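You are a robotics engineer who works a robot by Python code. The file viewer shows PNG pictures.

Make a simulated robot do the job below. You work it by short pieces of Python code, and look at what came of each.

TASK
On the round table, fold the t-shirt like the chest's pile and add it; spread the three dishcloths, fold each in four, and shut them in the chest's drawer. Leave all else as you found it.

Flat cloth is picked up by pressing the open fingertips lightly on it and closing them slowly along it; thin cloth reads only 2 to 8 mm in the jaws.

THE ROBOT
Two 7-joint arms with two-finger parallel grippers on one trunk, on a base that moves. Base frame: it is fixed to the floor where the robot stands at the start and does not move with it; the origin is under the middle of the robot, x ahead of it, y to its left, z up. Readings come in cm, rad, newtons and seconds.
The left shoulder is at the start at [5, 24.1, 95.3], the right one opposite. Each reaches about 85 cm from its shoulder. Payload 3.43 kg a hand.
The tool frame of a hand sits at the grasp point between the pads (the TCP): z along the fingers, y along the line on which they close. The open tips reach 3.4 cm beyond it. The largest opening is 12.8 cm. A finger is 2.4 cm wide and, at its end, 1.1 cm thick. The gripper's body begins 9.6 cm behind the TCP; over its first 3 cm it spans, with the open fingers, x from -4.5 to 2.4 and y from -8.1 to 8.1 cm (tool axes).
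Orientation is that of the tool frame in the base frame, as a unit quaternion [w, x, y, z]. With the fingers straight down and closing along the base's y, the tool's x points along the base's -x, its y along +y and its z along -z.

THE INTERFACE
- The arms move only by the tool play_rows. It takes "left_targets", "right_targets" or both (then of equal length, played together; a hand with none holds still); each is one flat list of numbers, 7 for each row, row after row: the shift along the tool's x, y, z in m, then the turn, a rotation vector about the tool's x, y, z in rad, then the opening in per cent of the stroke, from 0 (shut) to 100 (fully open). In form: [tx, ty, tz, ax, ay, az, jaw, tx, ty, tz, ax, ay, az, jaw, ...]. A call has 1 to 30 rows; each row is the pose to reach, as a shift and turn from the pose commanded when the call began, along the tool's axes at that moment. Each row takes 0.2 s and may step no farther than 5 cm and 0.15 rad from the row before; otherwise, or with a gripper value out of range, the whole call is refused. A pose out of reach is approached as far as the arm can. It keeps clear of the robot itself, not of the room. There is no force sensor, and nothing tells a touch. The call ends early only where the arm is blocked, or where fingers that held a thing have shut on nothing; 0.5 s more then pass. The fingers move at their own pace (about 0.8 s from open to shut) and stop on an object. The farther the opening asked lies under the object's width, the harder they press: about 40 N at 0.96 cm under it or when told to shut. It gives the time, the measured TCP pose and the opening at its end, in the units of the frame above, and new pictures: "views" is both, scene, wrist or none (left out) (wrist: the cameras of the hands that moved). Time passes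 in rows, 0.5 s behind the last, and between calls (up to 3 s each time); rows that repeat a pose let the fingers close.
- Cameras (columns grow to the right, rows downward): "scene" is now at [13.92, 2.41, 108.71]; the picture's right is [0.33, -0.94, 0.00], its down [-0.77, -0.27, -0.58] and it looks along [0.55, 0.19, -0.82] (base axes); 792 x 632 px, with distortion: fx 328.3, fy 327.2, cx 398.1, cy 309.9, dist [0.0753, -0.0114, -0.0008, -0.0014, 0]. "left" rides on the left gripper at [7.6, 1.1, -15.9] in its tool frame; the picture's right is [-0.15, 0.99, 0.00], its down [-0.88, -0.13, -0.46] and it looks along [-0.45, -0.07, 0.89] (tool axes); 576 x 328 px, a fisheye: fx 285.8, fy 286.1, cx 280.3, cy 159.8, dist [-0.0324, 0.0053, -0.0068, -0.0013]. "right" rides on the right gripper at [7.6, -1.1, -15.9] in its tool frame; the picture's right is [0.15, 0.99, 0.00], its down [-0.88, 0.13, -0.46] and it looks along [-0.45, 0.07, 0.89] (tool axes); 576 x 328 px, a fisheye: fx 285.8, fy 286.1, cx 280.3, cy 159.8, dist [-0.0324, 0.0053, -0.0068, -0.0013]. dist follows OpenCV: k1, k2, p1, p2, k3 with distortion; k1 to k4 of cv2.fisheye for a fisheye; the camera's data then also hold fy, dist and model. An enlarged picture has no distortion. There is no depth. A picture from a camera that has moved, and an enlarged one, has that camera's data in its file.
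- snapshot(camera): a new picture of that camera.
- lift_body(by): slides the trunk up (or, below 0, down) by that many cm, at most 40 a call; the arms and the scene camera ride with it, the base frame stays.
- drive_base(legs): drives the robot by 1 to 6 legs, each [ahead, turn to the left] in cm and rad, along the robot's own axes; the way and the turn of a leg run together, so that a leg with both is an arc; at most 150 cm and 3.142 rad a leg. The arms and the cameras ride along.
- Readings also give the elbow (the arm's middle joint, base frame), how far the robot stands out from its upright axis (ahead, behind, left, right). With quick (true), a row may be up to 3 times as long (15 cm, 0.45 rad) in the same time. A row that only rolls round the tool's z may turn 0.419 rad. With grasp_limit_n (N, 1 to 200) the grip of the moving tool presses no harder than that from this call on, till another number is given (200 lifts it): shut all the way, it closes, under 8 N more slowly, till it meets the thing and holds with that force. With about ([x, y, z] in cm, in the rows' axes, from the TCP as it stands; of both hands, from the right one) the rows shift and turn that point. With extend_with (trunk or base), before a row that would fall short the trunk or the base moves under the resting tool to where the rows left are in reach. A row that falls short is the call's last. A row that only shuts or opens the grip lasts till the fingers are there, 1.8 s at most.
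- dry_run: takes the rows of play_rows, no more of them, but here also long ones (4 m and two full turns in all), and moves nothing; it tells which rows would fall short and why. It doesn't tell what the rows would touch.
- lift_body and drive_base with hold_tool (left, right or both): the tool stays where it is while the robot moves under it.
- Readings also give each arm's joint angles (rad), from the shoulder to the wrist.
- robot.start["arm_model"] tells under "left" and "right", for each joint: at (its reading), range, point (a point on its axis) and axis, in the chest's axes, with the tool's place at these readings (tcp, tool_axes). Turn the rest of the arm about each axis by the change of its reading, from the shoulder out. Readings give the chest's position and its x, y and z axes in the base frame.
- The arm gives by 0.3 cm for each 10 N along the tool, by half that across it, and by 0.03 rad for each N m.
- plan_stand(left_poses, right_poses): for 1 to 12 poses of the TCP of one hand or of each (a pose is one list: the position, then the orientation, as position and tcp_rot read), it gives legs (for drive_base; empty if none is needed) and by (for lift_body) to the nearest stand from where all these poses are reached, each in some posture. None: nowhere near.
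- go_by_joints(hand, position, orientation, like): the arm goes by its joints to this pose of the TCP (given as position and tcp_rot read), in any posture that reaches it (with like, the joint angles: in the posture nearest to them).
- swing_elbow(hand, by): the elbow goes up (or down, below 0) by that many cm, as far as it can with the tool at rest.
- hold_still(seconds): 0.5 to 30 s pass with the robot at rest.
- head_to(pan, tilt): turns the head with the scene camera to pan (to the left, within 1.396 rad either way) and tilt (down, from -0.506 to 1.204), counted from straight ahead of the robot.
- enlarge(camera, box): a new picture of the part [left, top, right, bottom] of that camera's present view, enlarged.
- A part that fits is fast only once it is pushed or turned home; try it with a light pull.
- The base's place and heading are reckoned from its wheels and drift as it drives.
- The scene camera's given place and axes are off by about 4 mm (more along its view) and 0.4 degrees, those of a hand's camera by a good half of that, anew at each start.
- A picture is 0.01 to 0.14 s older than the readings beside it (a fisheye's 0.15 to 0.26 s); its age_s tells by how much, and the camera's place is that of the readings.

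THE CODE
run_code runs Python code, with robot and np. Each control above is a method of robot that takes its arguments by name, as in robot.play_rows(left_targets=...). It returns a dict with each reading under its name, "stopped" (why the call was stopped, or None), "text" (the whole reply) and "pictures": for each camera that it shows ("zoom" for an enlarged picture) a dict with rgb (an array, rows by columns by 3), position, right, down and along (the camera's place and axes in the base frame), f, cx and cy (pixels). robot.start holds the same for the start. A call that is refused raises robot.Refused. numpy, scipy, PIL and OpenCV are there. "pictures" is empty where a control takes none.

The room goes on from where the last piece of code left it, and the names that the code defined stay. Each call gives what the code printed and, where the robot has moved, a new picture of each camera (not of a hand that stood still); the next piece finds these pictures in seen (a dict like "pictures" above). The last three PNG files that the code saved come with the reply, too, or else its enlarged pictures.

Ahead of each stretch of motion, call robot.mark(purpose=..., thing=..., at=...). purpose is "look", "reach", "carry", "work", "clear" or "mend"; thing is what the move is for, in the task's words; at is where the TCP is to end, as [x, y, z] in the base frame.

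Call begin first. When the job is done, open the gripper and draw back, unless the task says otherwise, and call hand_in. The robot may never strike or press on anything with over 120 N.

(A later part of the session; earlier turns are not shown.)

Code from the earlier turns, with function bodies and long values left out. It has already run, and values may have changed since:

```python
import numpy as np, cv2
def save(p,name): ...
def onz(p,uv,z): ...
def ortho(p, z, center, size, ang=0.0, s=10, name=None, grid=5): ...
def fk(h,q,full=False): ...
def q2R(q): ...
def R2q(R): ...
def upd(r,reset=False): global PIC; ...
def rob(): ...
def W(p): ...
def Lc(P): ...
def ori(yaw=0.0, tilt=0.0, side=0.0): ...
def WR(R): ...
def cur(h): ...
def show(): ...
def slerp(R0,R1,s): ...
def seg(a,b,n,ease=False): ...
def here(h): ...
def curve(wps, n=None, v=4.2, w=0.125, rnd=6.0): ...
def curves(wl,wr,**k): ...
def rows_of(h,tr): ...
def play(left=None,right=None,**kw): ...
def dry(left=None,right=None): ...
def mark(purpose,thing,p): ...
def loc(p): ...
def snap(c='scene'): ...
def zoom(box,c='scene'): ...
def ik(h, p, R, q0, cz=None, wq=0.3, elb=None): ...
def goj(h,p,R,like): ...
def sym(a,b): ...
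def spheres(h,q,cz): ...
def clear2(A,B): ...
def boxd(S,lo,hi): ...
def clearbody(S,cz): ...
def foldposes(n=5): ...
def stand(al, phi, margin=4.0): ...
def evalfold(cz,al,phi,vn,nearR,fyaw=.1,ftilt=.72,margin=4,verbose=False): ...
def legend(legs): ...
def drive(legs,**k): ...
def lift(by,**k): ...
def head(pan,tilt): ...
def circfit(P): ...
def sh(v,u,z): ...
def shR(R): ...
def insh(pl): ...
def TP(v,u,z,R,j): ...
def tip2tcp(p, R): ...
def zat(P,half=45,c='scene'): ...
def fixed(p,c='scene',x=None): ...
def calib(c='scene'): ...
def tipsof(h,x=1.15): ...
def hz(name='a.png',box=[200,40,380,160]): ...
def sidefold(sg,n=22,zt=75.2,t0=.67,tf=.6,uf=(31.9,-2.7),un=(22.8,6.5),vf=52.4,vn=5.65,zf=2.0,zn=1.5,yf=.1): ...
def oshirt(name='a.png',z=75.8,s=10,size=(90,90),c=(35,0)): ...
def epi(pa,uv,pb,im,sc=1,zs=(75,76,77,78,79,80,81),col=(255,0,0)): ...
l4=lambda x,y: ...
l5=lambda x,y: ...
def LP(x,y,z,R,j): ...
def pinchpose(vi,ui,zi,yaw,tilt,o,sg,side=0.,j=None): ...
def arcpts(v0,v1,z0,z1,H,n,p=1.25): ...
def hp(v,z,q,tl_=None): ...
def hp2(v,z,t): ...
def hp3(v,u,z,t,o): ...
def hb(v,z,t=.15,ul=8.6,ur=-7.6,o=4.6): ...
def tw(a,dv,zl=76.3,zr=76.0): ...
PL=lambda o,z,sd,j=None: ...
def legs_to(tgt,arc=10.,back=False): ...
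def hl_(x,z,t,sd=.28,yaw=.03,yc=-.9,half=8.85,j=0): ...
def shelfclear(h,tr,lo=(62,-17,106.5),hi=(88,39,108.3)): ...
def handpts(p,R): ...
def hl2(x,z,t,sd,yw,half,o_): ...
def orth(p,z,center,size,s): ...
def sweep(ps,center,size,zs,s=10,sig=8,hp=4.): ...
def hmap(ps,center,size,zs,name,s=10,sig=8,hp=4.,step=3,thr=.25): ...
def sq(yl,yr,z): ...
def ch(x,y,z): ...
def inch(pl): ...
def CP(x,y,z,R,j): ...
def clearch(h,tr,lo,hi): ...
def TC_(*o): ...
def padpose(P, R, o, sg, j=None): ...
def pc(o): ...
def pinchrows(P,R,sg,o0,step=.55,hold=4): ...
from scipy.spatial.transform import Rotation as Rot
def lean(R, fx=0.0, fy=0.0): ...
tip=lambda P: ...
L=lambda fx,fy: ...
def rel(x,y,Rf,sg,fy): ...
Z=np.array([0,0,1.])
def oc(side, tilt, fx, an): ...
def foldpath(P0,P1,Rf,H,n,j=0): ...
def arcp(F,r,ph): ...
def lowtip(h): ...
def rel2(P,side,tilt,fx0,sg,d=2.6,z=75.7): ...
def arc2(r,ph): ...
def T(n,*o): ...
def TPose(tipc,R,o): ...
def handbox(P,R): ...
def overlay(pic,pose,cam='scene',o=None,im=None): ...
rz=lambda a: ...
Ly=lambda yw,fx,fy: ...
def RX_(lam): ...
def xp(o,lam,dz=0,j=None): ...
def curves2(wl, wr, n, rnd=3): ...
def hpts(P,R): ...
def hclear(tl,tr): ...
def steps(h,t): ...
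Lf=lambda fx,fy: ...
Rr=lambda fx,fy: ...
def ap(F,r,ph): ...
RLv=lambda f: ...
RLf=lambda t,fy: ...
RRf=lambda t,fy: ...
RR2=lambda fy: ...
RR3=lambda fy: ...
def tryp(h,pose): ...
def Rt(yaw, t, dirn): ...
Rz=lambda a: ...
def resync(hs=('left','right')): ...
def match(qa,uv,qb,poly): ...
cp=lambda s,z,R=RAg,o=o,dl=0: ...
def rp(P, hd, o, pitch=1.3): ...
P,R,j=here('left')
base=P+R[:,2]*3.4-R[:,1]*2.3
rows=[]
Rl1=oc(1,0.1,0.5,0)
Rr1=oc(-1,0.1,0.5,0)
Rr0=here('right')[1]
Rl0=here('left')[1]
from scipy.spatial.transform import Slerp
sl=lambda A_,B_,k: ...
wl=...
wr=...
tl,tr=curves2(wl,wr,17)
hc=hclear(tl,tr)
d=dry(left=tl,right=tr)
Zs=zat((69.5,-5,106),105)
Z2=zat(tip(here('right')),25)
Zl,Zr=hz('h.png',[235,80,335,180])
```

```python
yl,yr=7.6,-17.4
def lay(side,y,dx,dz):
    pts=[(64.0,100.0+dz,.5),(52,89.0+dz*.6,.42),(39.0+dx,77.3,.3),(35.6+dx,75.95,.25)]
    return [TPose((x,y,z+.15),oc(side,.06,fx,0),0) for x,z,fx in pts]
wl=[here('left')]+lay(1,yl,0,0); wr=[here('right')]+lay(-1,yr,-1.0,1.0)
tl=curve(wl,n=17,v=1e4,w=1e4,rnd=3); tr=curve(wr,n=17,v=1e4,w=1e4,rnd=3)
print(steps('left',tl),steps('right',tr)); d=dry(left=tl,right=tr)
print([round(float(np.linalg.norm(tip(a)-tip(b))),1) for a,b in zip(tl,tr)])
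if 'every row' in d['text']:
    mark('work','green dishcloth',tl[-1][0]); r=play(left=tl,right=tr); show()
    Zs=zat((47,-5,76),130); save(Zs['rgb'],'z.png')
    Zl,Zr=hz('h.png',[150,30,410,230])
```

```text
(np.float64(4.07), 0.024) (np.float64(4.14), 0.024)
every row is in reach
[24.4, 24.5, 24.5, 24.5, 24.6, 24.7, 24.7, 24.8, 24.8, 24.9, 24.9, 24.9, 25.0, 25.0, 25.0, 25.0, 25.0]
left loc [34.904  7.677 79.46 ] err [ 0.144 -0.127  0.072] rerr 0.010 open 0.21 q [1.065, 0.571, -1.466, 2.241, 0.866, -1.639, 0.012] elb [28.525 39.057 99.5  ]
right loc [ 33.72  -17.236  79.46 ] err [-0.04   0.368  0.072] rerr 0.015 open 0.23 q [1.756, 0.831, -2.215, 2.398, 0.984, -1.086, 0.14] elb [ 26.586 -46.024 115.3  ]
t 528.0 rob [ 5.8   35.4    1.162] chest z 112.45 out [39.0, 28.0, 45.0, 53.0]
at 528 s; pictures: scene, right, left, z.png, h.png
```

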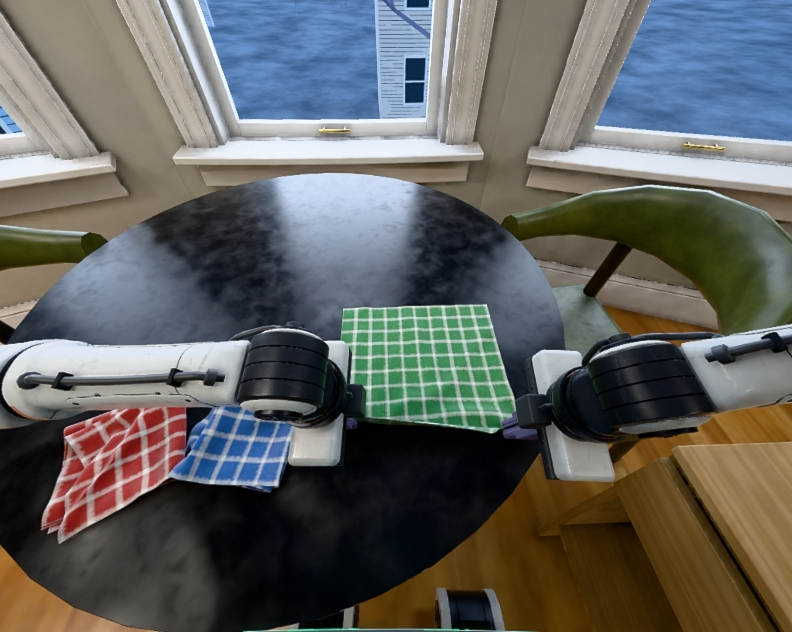

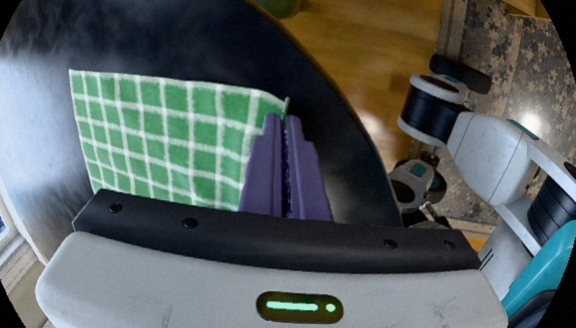

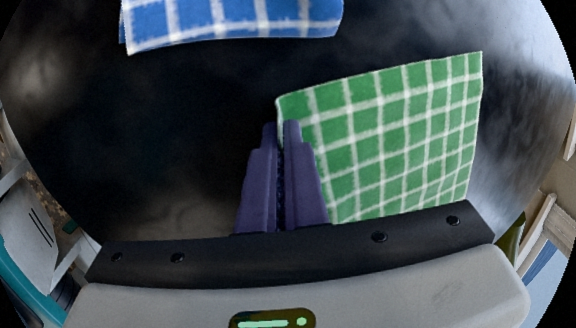

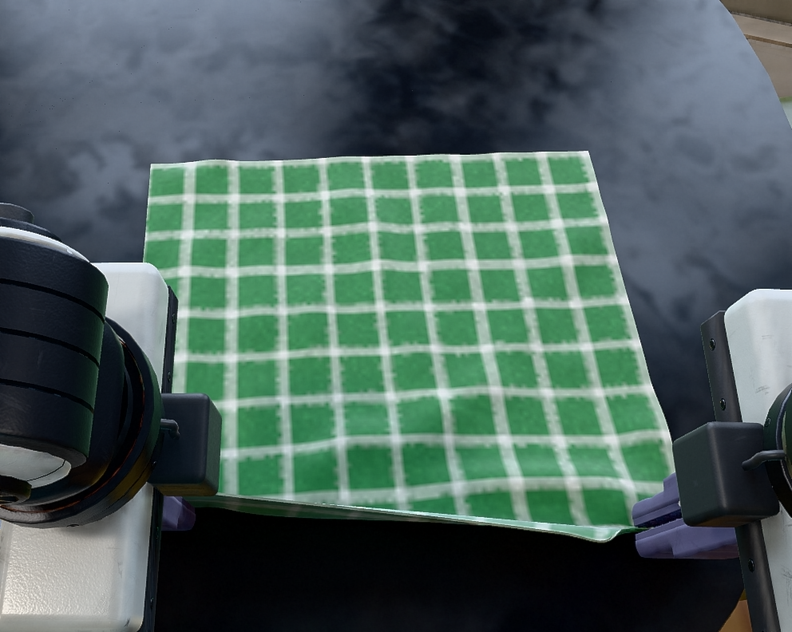

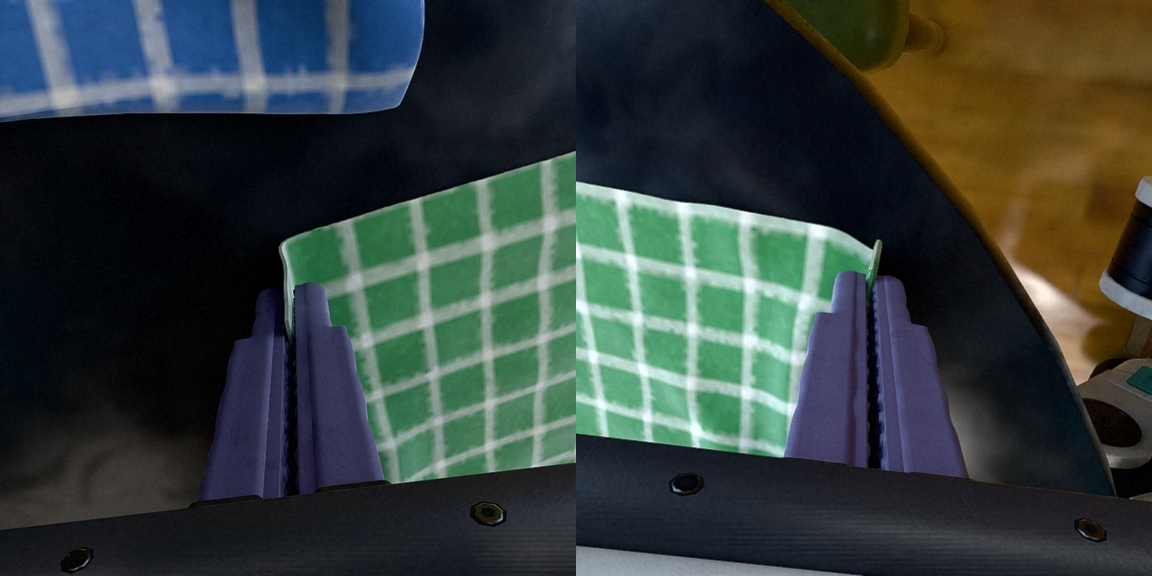

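```python
Pl=np.array([35.7,yl,75.7]); Pr=np.array([34.7,yr+.3,75.9])
tl=[padpose(Pl,oc(1,.06,.15,0),1.3,1),padpose(Pl,oc(1,.06,.07,0),2.2,1)]+[padpose(Pl-[x,0,0],oc(1,.06,0,0),2.4,1) for x in (1.3,2.8,4.4)]
tr=[padpose(Pr,oc(-1,.06,.15,0),1.3,-1),padpose(Pr+[.2,0,0],oc(-1,.06,.07,0),2.8,-1)]+[padpose(Pr+[.3,0,0],oc(-1,.06,0,0),3.6,-1)]*3
print(steps('left',tl),steps('right',tr)); d=dry(left=tl,right=tr)
if 'every row' in d['text']:
    mark('clear','green dishcloth',tl[-1][0]); r=play(left=tl,right=tr); show()
    Zs=zat((35,-5,76),120); save(Zs['rgb'],'z.png')
    Zl,Zr=hz('h.png',[200,60,380,200])
```

```text
(np.float64(1.6), 0.1) (np.float64(0.8), 0.1)
every row is in reach
left loc [30.095  7.359 79.22 ] err [-0.005  0.014  0.057] rerr 0.003 open 2.42 q [1.037, 0.552, -1.401, 2.204, 1.129, -1.672, 0.005] elb [28.501 38.611 98.8  ]
right loc [ 33.122 -16.635  79.38 ] err [-0.078  0.21   0.017] rerr 0.003 open 3.59 q [1.773, 0.766, -2.161, 2.222, 1.419, -1.07, -0.124] elb [ 27.919 -44.575 116.1  ]
t 529.4 rob [ 5.8   35.4    1.162] chest z 112.45 out [40.0, 28.0, 45.0, 51.0]
at 529 s; pictures: scene, right, left, z.png, h.png
```

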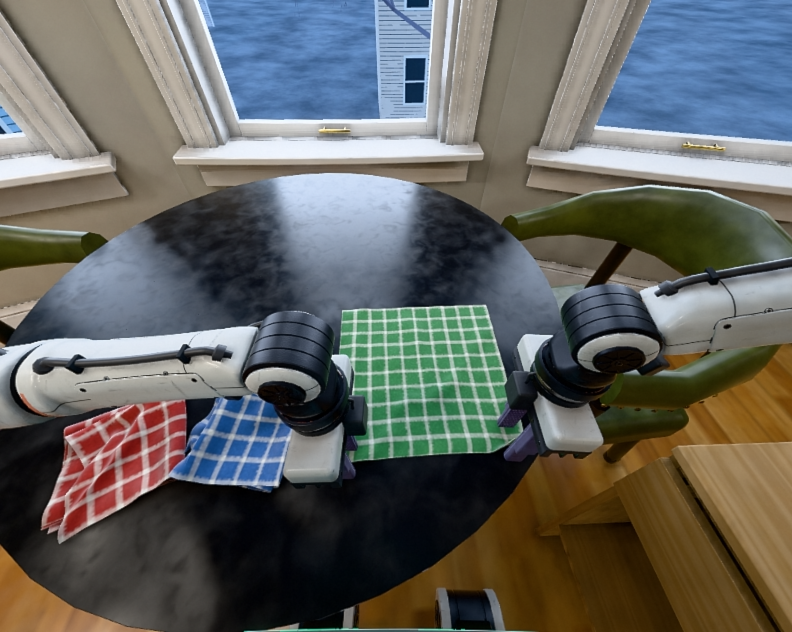

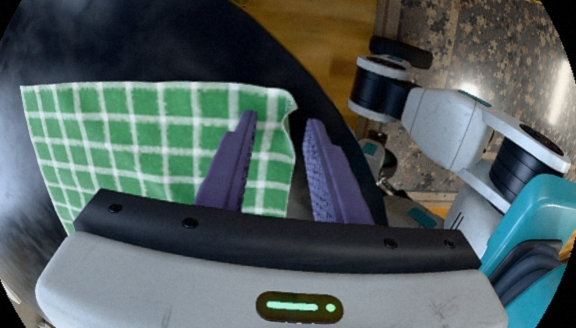

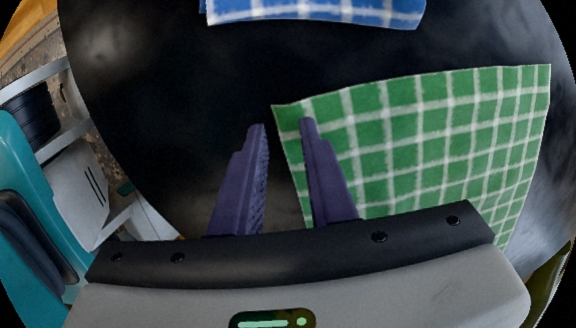

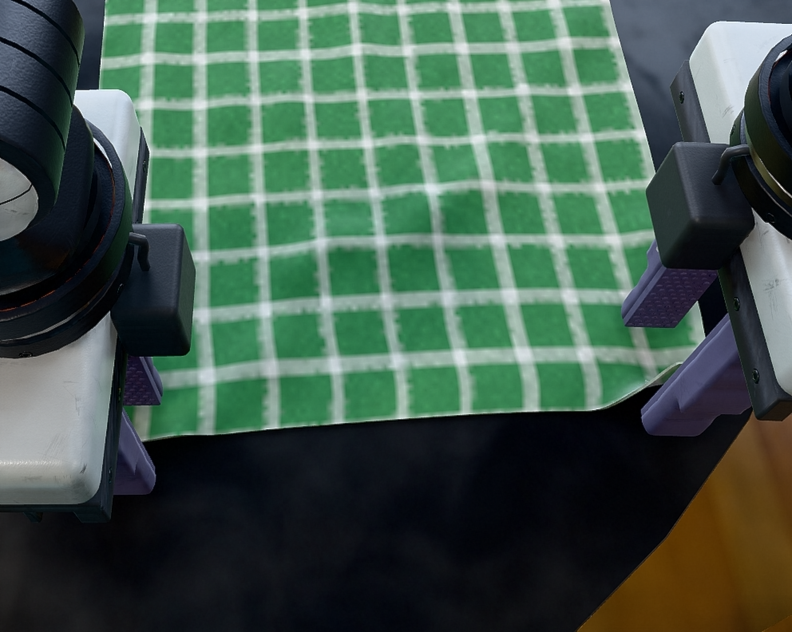

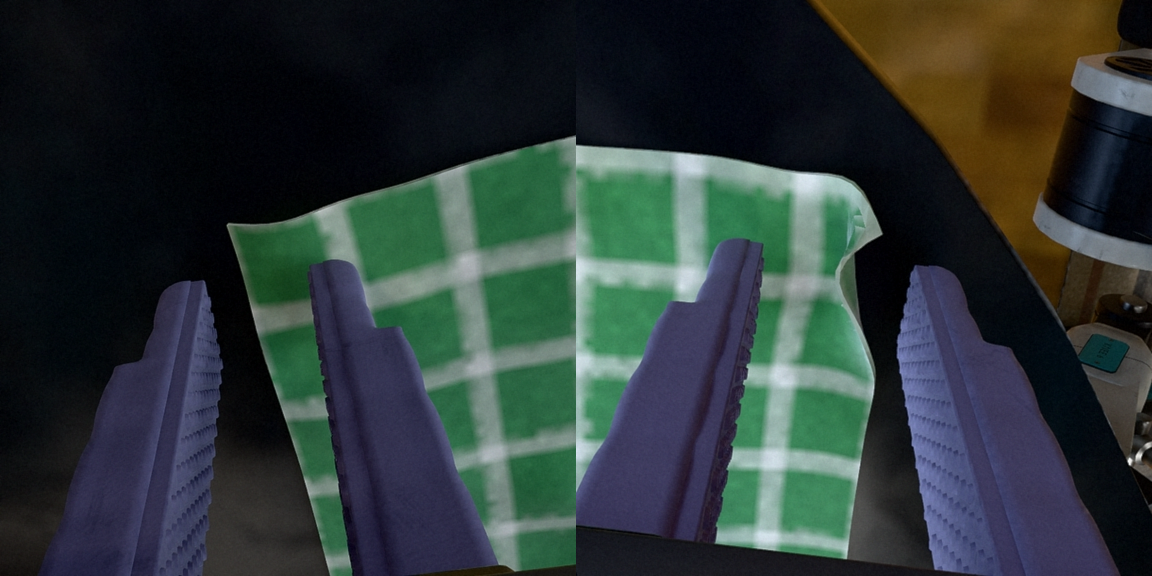

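```python
tr=[padpose((33.6,-17.0,75.6),oc(-1,.04,0,0),3.6,-1),padpose((32.0,-17.2,75.55),oc(-1,.04,0,0),3.6,-1),padpose((30.6,-17.3,75.6),oc(-1,.04,0,0),3.6,-1)]
tr+=curve([tr[-1],TPose((30.5,-18.5,80.5),oc(-1,.1,.05,0),4.2),TPose((44,-21,83.5),oc(-1,.15,.12,0),4.2),TPose((57.5,-19.5,81.5),oc(-1,.08,.1,0),4.2)],n=10)
tl=[here('left')]*2+curve([here('left'),TPose((31,9,80.5),oc(1,.1,.05,0),4.2),TPose((44,11.5,83.5),oc(1,.15,.12,0),4.2),TPose((57,10,81.5),oc(1,.08,.1,0),4.2)],n=11)
print(steps('left',tl),steps('right',tr)); d=dry(left=tl,right=tr)
if 'every row' in d['text']:
    mark('reach','green dishcloth',tl[-1][0]); r=play(left=tl,right=tr); show()
    Zs=zat((46,-5,76),140); save(Zs['rgb'],'z.png'); qs=loc(fixed(Zs,'scene')); ortho(qs,75.15,(46,-5),(40,40),0,19,'o.png',5)
    Zl,Zr=hz('h.png',[170,40,410,240])
```

```text
(np.float64(3.5), 0.031) (np.float64(3.98), 0.042)
every row is in reach
left loc [56.658 10.29  84.95 ] err [-0.003  0.018  0.078] rerr 0.003 open 4.07 q [1.302, 0.372, -1.264, 1.283, 1.25, -1.569, -0.717] elb [ 33.366  33.417 105.3  ]
right loc [ 57.016 -19.743  84.81 ] err [-0.146  0.029 -0.062] rerr 0.008 open 4.19 q [1.751, 0.555, -2.016, 1.335, 1.813, -1.147, -0.864] elb [ 31.627 -39.046 116.6  ]
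t 532.5 rob [ 5.8   35.4    1.162] chest z 112.53 out [63.0, 28.0, 41.0, 46.0]
at 532 s; pictures: scene, right, left, z.png, o.png, h.png
```

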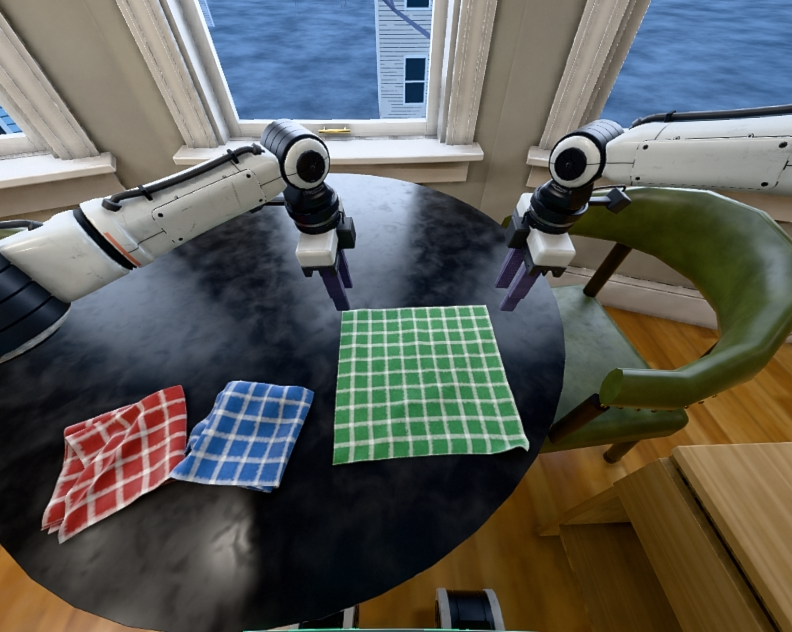

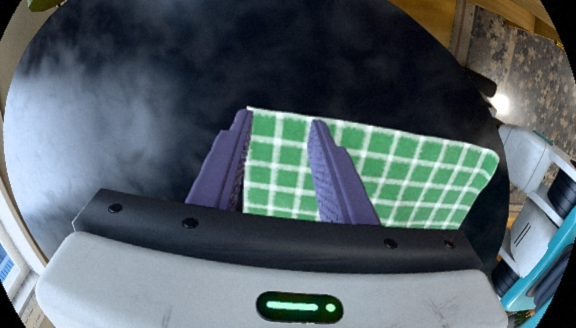

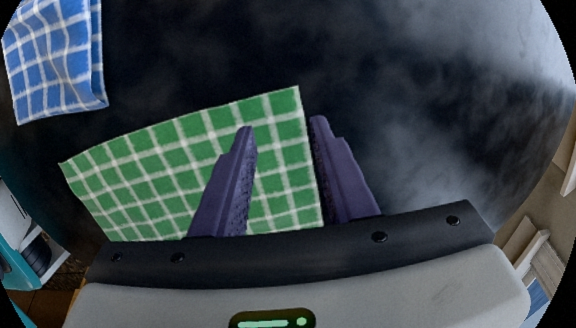

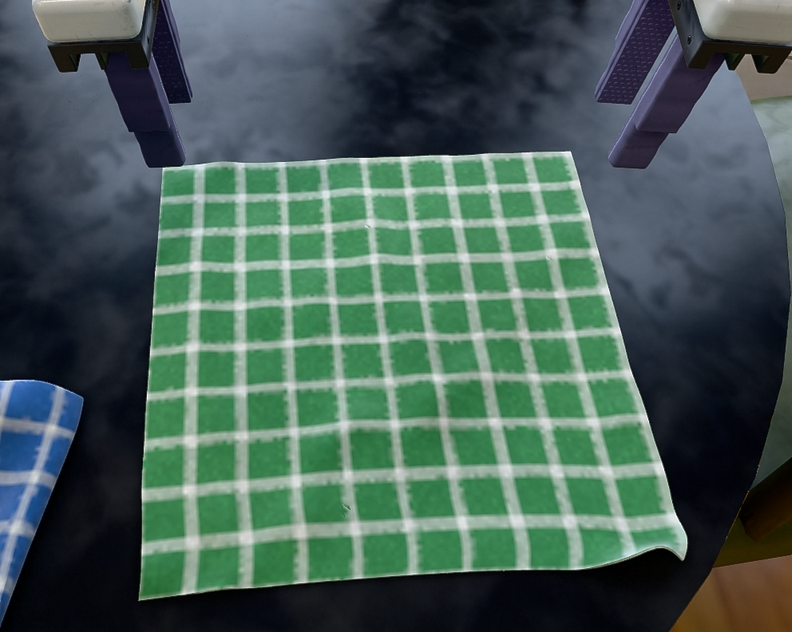

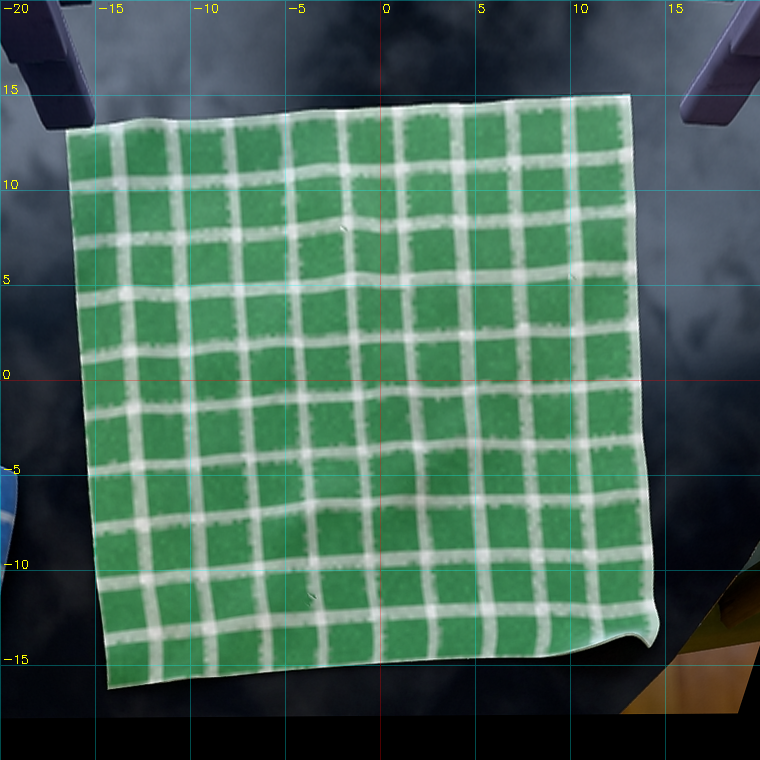

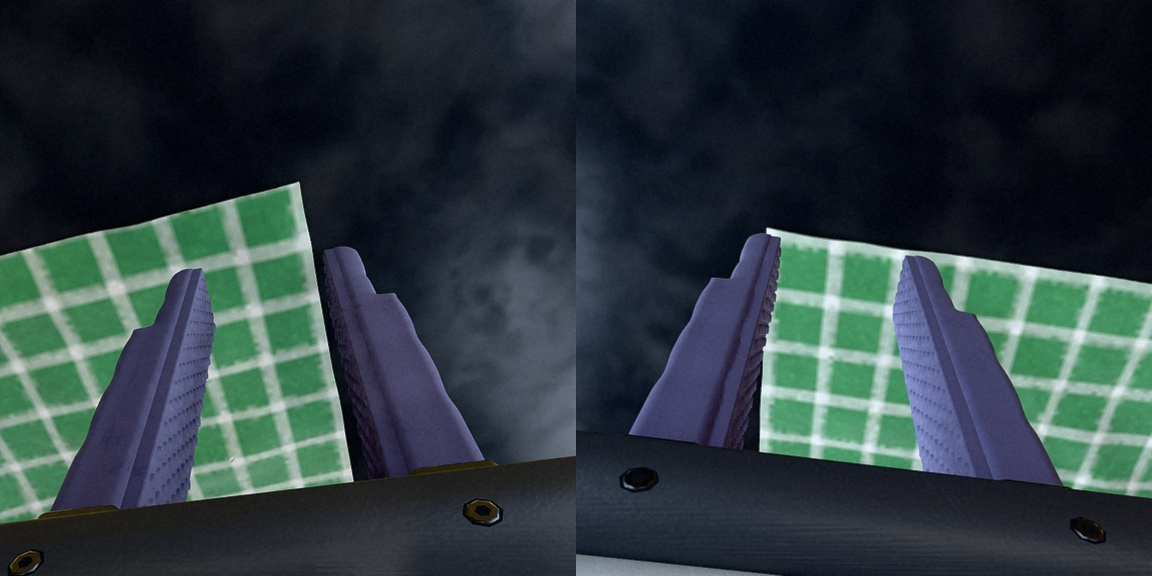

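```python
ql,qr=loc(fixed(Zl,'left')),loc(fixed(Zr,'right'))
FL=onz(ql,(299,182),75.15); FR=onz(qr,(767-576,229),75.15); FL2=onz(ql,(351,470),75.15); FR2=onz(qr,(760-576,440),75.15)
print(FL,FL2,FR,FR2)
print([onz(qs,uv,75.15).round(2) for uv in [(163,168),(570,152),(139,600),(684,560),(570,569)]])
an=0.062; e1=np.array([np.cos(an),np.sin(an),0]); e2=np.array([-np.sin(an),np.cos(an),0])
RL1=oc(1,0.02,0.02,an); RR1=oc(-1,0.02,0.02,an)
PL=np.array([FL[0],FL[1],74.92])-3.15*e1-1.85*e2; PR=np.array([FR[0],FR[1],74.92])-3.15*e1+1.85*e2
tl=[padpose(PL+Z*3.5+[0,.3,0],oc(1,.05,.06,an/2),4.3,-1),padpose(PL+Z*1.1,RL1,4.3,-1),padpose(PL,RL1,4.3,-1)]+pinchrows(PL,RL1,-1,4.3)
tr=[padpose(PR+Z*3.5+[0,-1.2,0],oc(-1,.05,.06,an/2),4.3,1),padpose(PR+Z*1.1,RR1,4.3,1),padpose(PR,RR1,4.3,1)]+pinchrows(PR,RR1,1,4.3)
print(PL,PR,steps('left',tl),steps('right',tr)); d=dry(left=tl,right=tr)
save(np.hstack([overlay(Zl,tl[2],'left'),overlay(Zr,tr[2],'right')]),'h.png')
```

```text
[59.354 11.642 75.15 ] [60.446 -5.401 75.15 ] [ 61.    -18.236  75.15 ] [60.381 -5.813 75.15 ]
[array([59.12, 11.51, 75.15]), array([ 60.93, -18.11,  75.15]), array([29.75,  9.31, 75.15]), array([ 31.94, -19.25,  75.15]), array([ 31.44, -13.13,  75.15])]
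[56.325  9.6   74.92 ] [ 57.741 -16.585  74.92 ] (np.float64(3.34), 0.06) (np.float64(4.44), 0.058)
every row is in reach
at 532 s; pictures: scene, h.png
```

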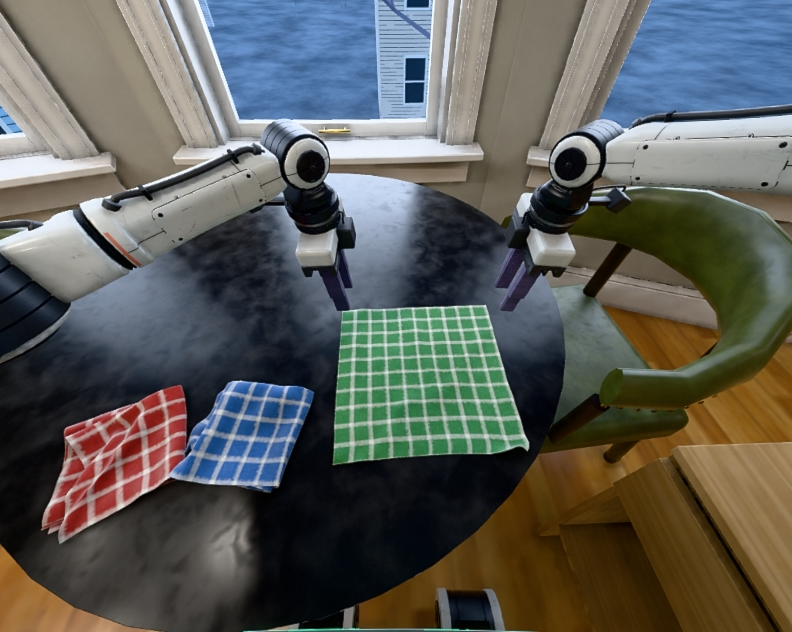

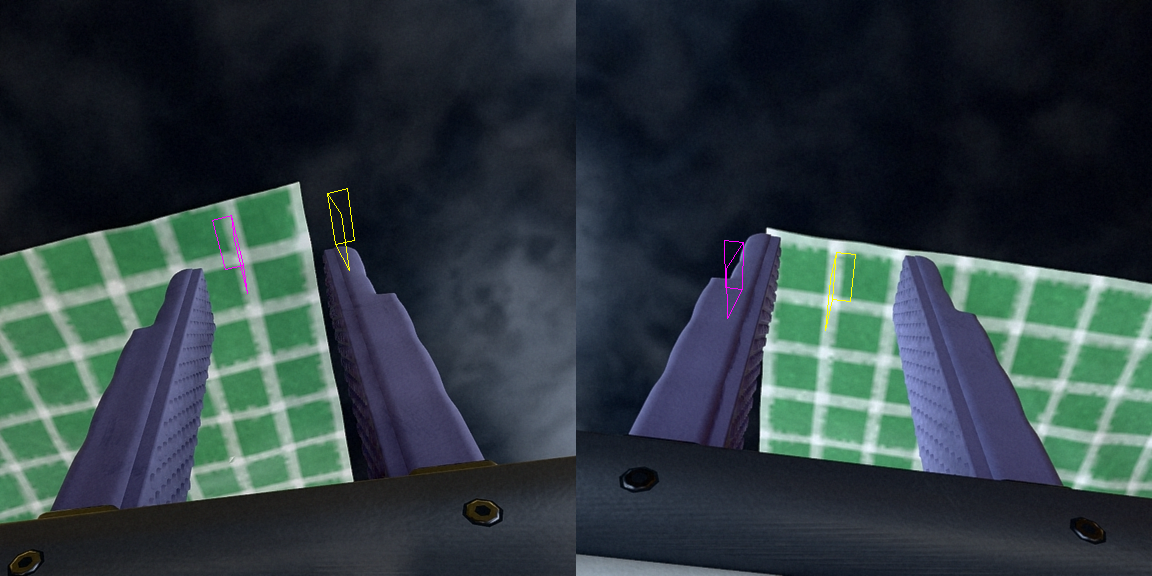

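```python
mark('reach','green dishcloth',tl[-1][0]); r=play(left=tl,right=tr); show()
Zs=zat((56,-4,76),110); save(Zs['rgb'],'z.png')
Zl,Zr=hz('h.png',[220,70,340,190])
```

```text
left loc [56.433  9.527 78.58 ] err [0.071 0.01  0.236] rerr 0.008 open 0.23 q [1.246, 0.265, -1.335, 1.105, 1.218, -1.524, -0.707] elb [ 33.637  30.276 103.2  ]
right loc [ 57.824 -16.45   78.59 ] err [0.056 0.047 0.246] rerr 0.008 open 0.23 q [1.609, 0.351, -2.035, 1.094, 1.824, -1.162, -0.941] elb [ 34.41  -33.143 112.8  ]
t 535.3 rob [ 5.81  35.4    1.162] chest z 112.51 out [65.0, 28.0, 37.0, 40.0]
at 535 s; pictures: scene, right, left, z.png, h.png
```

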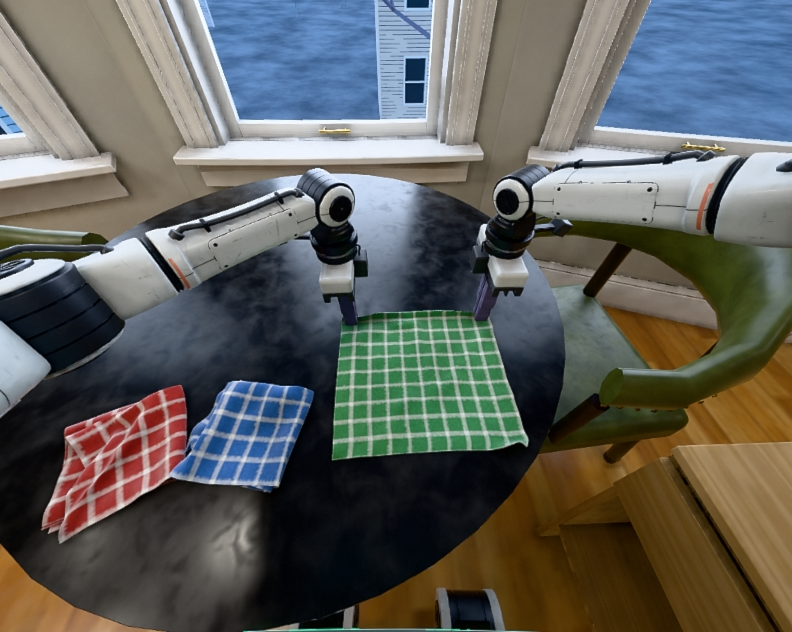

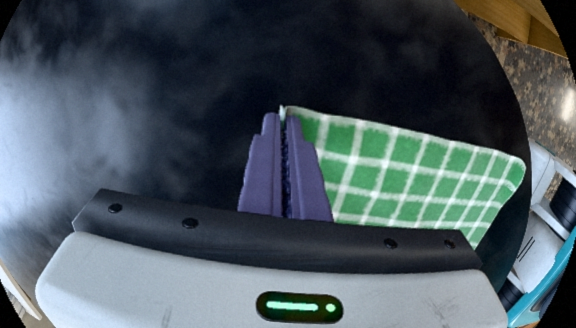

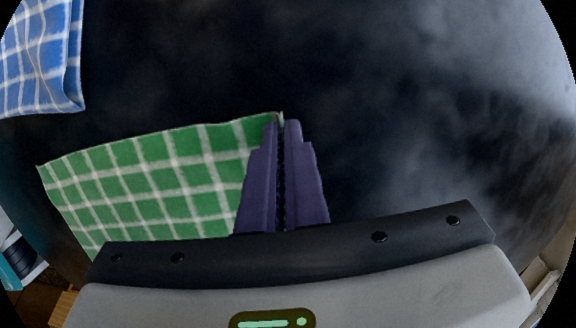

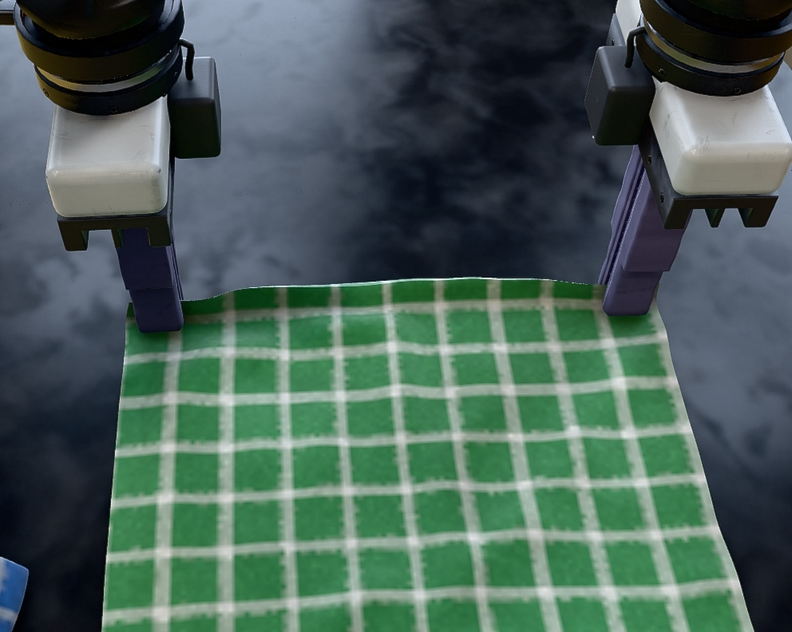

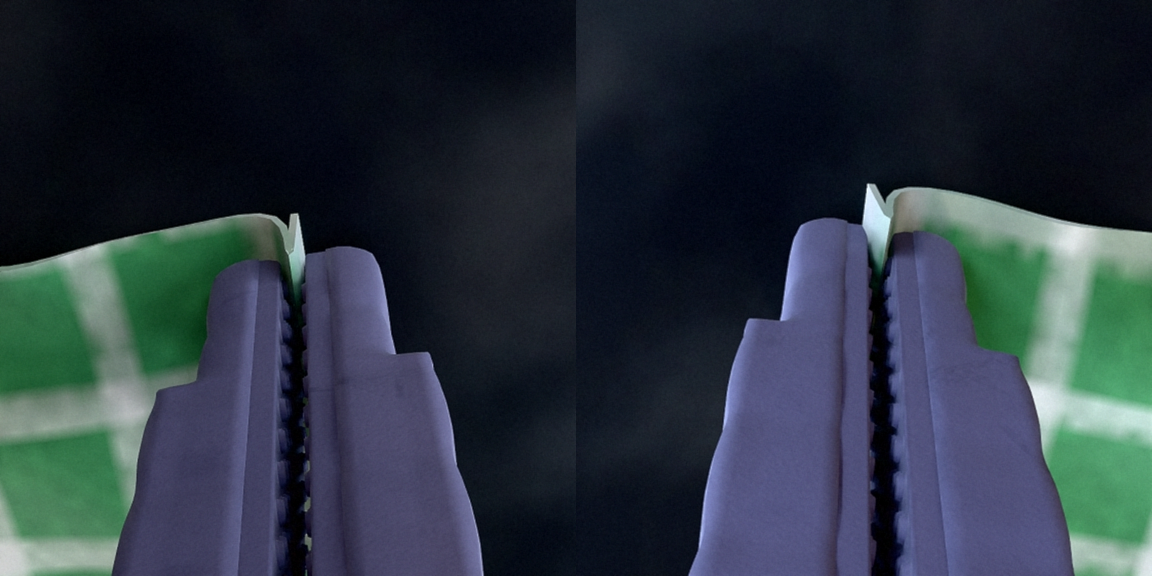

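```python
Zs=zat((40,-5,76),130); qs=loc(fixed(Zs,'scene'))
g=np.asarray(Zs['rgb']).astype(int); m=((g[...,1]-g[...,2]>25)&(g[...,1]-g[...,0]>15)&(g[...,1]>110))|((g.min(2)>150))
save(Zs['rgb'],'z.png')
```

```text
at 535 s; pictures: z.png
```

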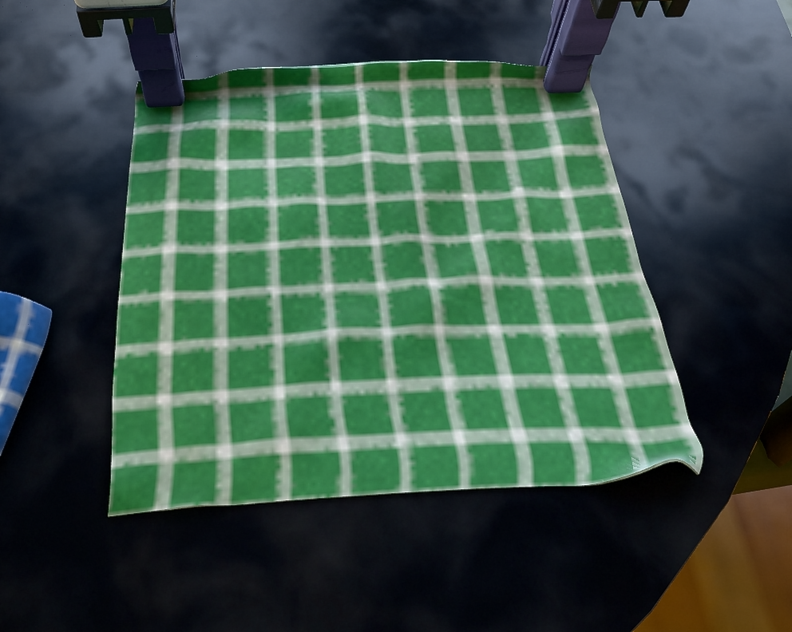

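```python
ML,MR=onz(qs,(122,252),75.2),onz(qs,(630,233),75.2); NL,NR=onz(qs,(108,516),75.15),onz(qs,(585,485),75.15); print(ML,MR,NL,NR)
def arc(side,P0,Mid,n=13):
    P0=np.array(P0); r=(P0-Mid)@e1; C=P0-r*e1; C[2]=75.3; out=[]
    ks=np.linspace(0,1,n+1)[1:]; ks=0.6*ks+0.4*(1-np.cos(np.pi*ks))/2
    for k in ks:
        th=np.pi*k; rr=r*np.interp(k,[0,.15,.5,.8,1],[1,.95,.97,1.0,.985])
        p=C+e1*rr*np.cos(th)+Z*(rr*np.sin(th)+0.9*k); p+=e2*side*(-.1)
        out.append(TPose(p,oc(side,.03,np.interp(k,[0,.5,1],[0.0,0.15,.4]),an),0))
    print(r,tip(out[-1]).round(1)); return out
tl=arc(1,tip(here('left')),ML); tr=arc(-1,tip(here('right')),MR)
print(steps('left',tl),steps('right',tr)); d=dry(left=tl,right=tr)
```

```text
[44.697 10.734 75.2  ] [ 46.188 -18.632  75.2  ] [30.332  9.583 75.15 ] [ 31.936 -13.553  75.15 ]
11.635686484272274 [33.4  7.9 76.2]
11.758151557685983 [ 34.5 -17.8  76.2]
(np.float64(3.47), 0.046) (np.float64(3.5), 0.046)
every row is in reach
at 535 s; pictures: scene
```

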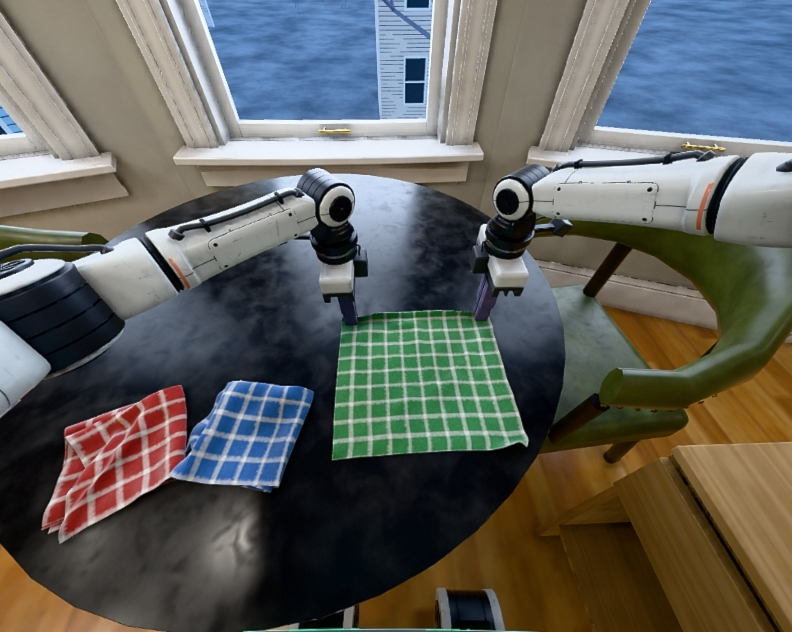

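```python
mark('work','green dishcloth',tl[-1][0]); r=play(left=tl,right=tr); show()
Zs=zat((38,-5,76),130); save(Zs['rgb'],'z.png'); qs=loc(fixed(Zs,'scene'))
Zl,Zr=hz('h.png',[170,40,410,220])
```

```text
left loc [32.067  7.963 79.34 ] err [0.006 0.021 0.01 ] rerr 0.003 open 0.23 q [1.14, 0.508, -1.681, 2.372, 0.688, -1.728, 0.316] elb [ 30.042  37.317 100.4  ]
right loc [ 33.126 -17.777  79.29 ] err [-0.09   0.179 -0.04 ] rerr 0.007 open 0.23 q [1.653, 0.859, -2.208, 2.499, 0.698, -1.222, 0.229] elb [ 26.194 -46.63  112.9  ]
t 538.3 rob [ 5.8   35.4    1.162] chest z 112.35 out [37.0, 28.0, 43.0, 54.0]
at 538 s; pictures: scene, right, left, z.png, h.png
```

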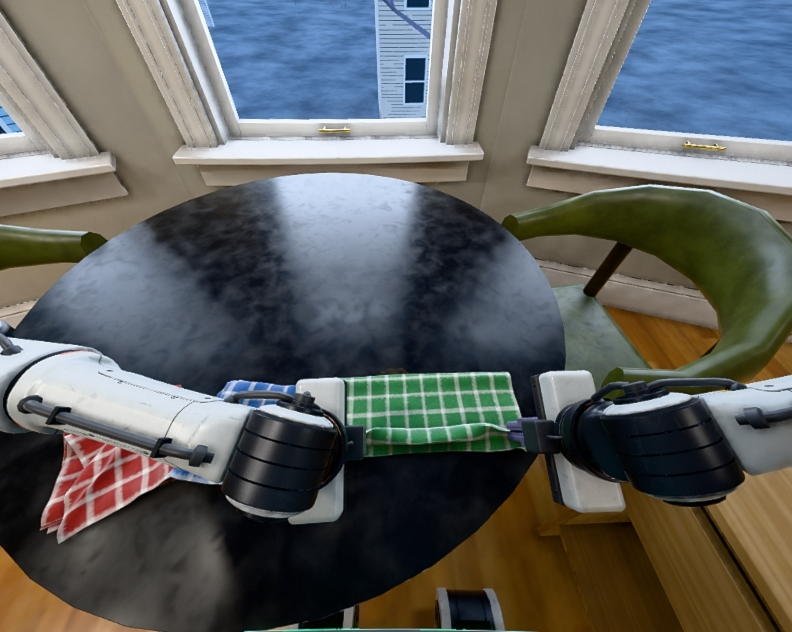

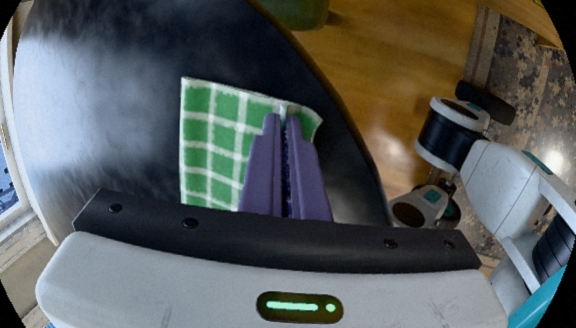

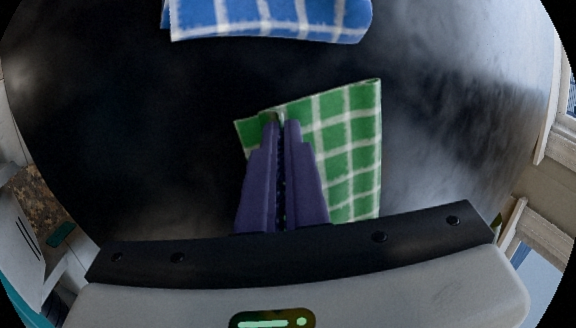

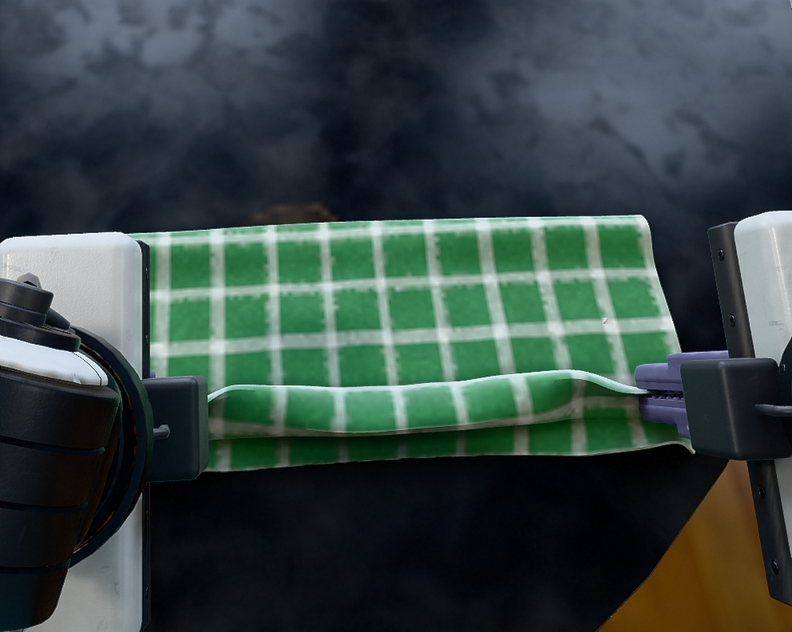

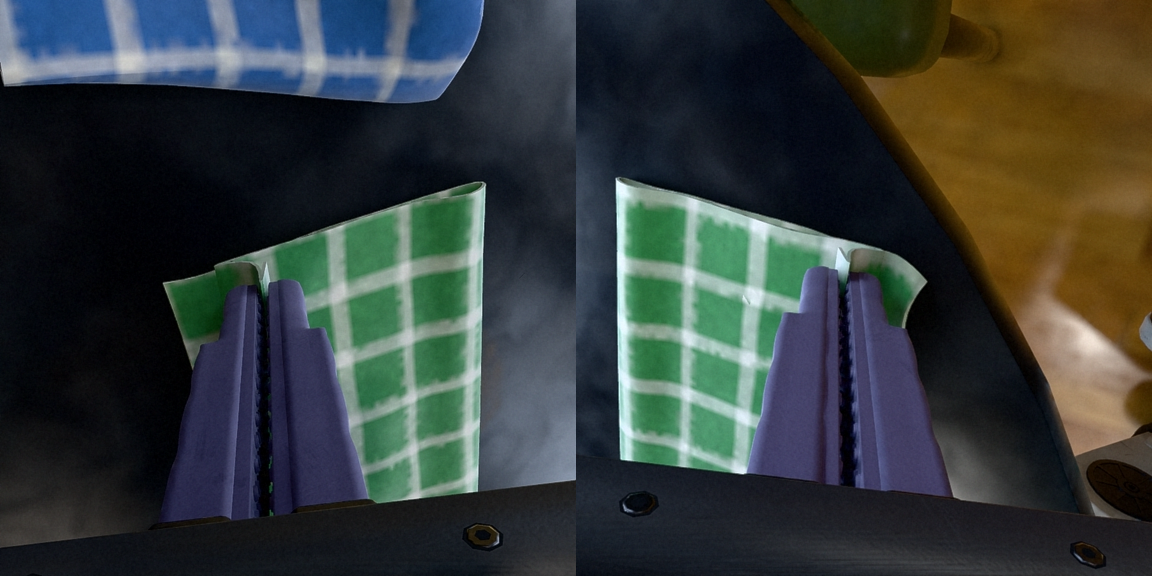

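```python
def relrows(h,side,sg,d=4.0,z=75.9):
    P=tip(here(h)); P[2]=z+.1
    out=[padpose(P+e1*.3,oc(side,.03,.28,an),1.3,sg),padpose(P+e1*.3,oc(side,.03,.15,an),2.6,sg)]
    P[2]=z
    out+=[padpose(P-e1*x,oc(side,.03,fx,an),3.0,sg) for x,fx in ((d*.15,.05),(d*.45,0),(d*.75,0),(d,0))]
    return out
tl=relrows('left',1,1); tr=relrows('right',-1,-1)
print(steps('left',tl),steps('right',tr)); d=dry(left=tl,right=tr)
if 'every row' in d['text']:
    mark('work','green dishcloth',tl[-1][0]); r=play(left=tl,right=tr); show()
    Zs=zat((38,-5,76),130); save(Zs['rgb'],'z.png'); qs=loc(fixed(Zs,'scene'))
    Zl,Zr=hz('h.png',[170,40,410,220])
```

```text
(np.float64(1.2), 0.13) (np.float64(1.2), 0.13)
every row is in reach
left loc [27.865  7.45  79.35 ] err [-0.042 -0.004  0.017] rerr 0.009 open 3.04 q [1.119, 0.532, -1.518, 2.262, 1.145, -1.651, 0.185] elb [ 29.632  38.011 100.6  ]
right loc [ 28.898 -17.778  79.33 ] err [-0.135  0.207 -0.003] rerr 0.007 open 3.04 q [1.74, 0.827, -2.162, 2.368, 1.307, -1.131, -0.068] elb [ 26.677 -45.985 115.21 ]
t 539.8 rob [ 5.8   35.4    1.162] chest z 112.58 out [37.0, 28.0, 44.0, 53.0]
at 540 s; pictures: scene, right, left, z.png, h.png
```

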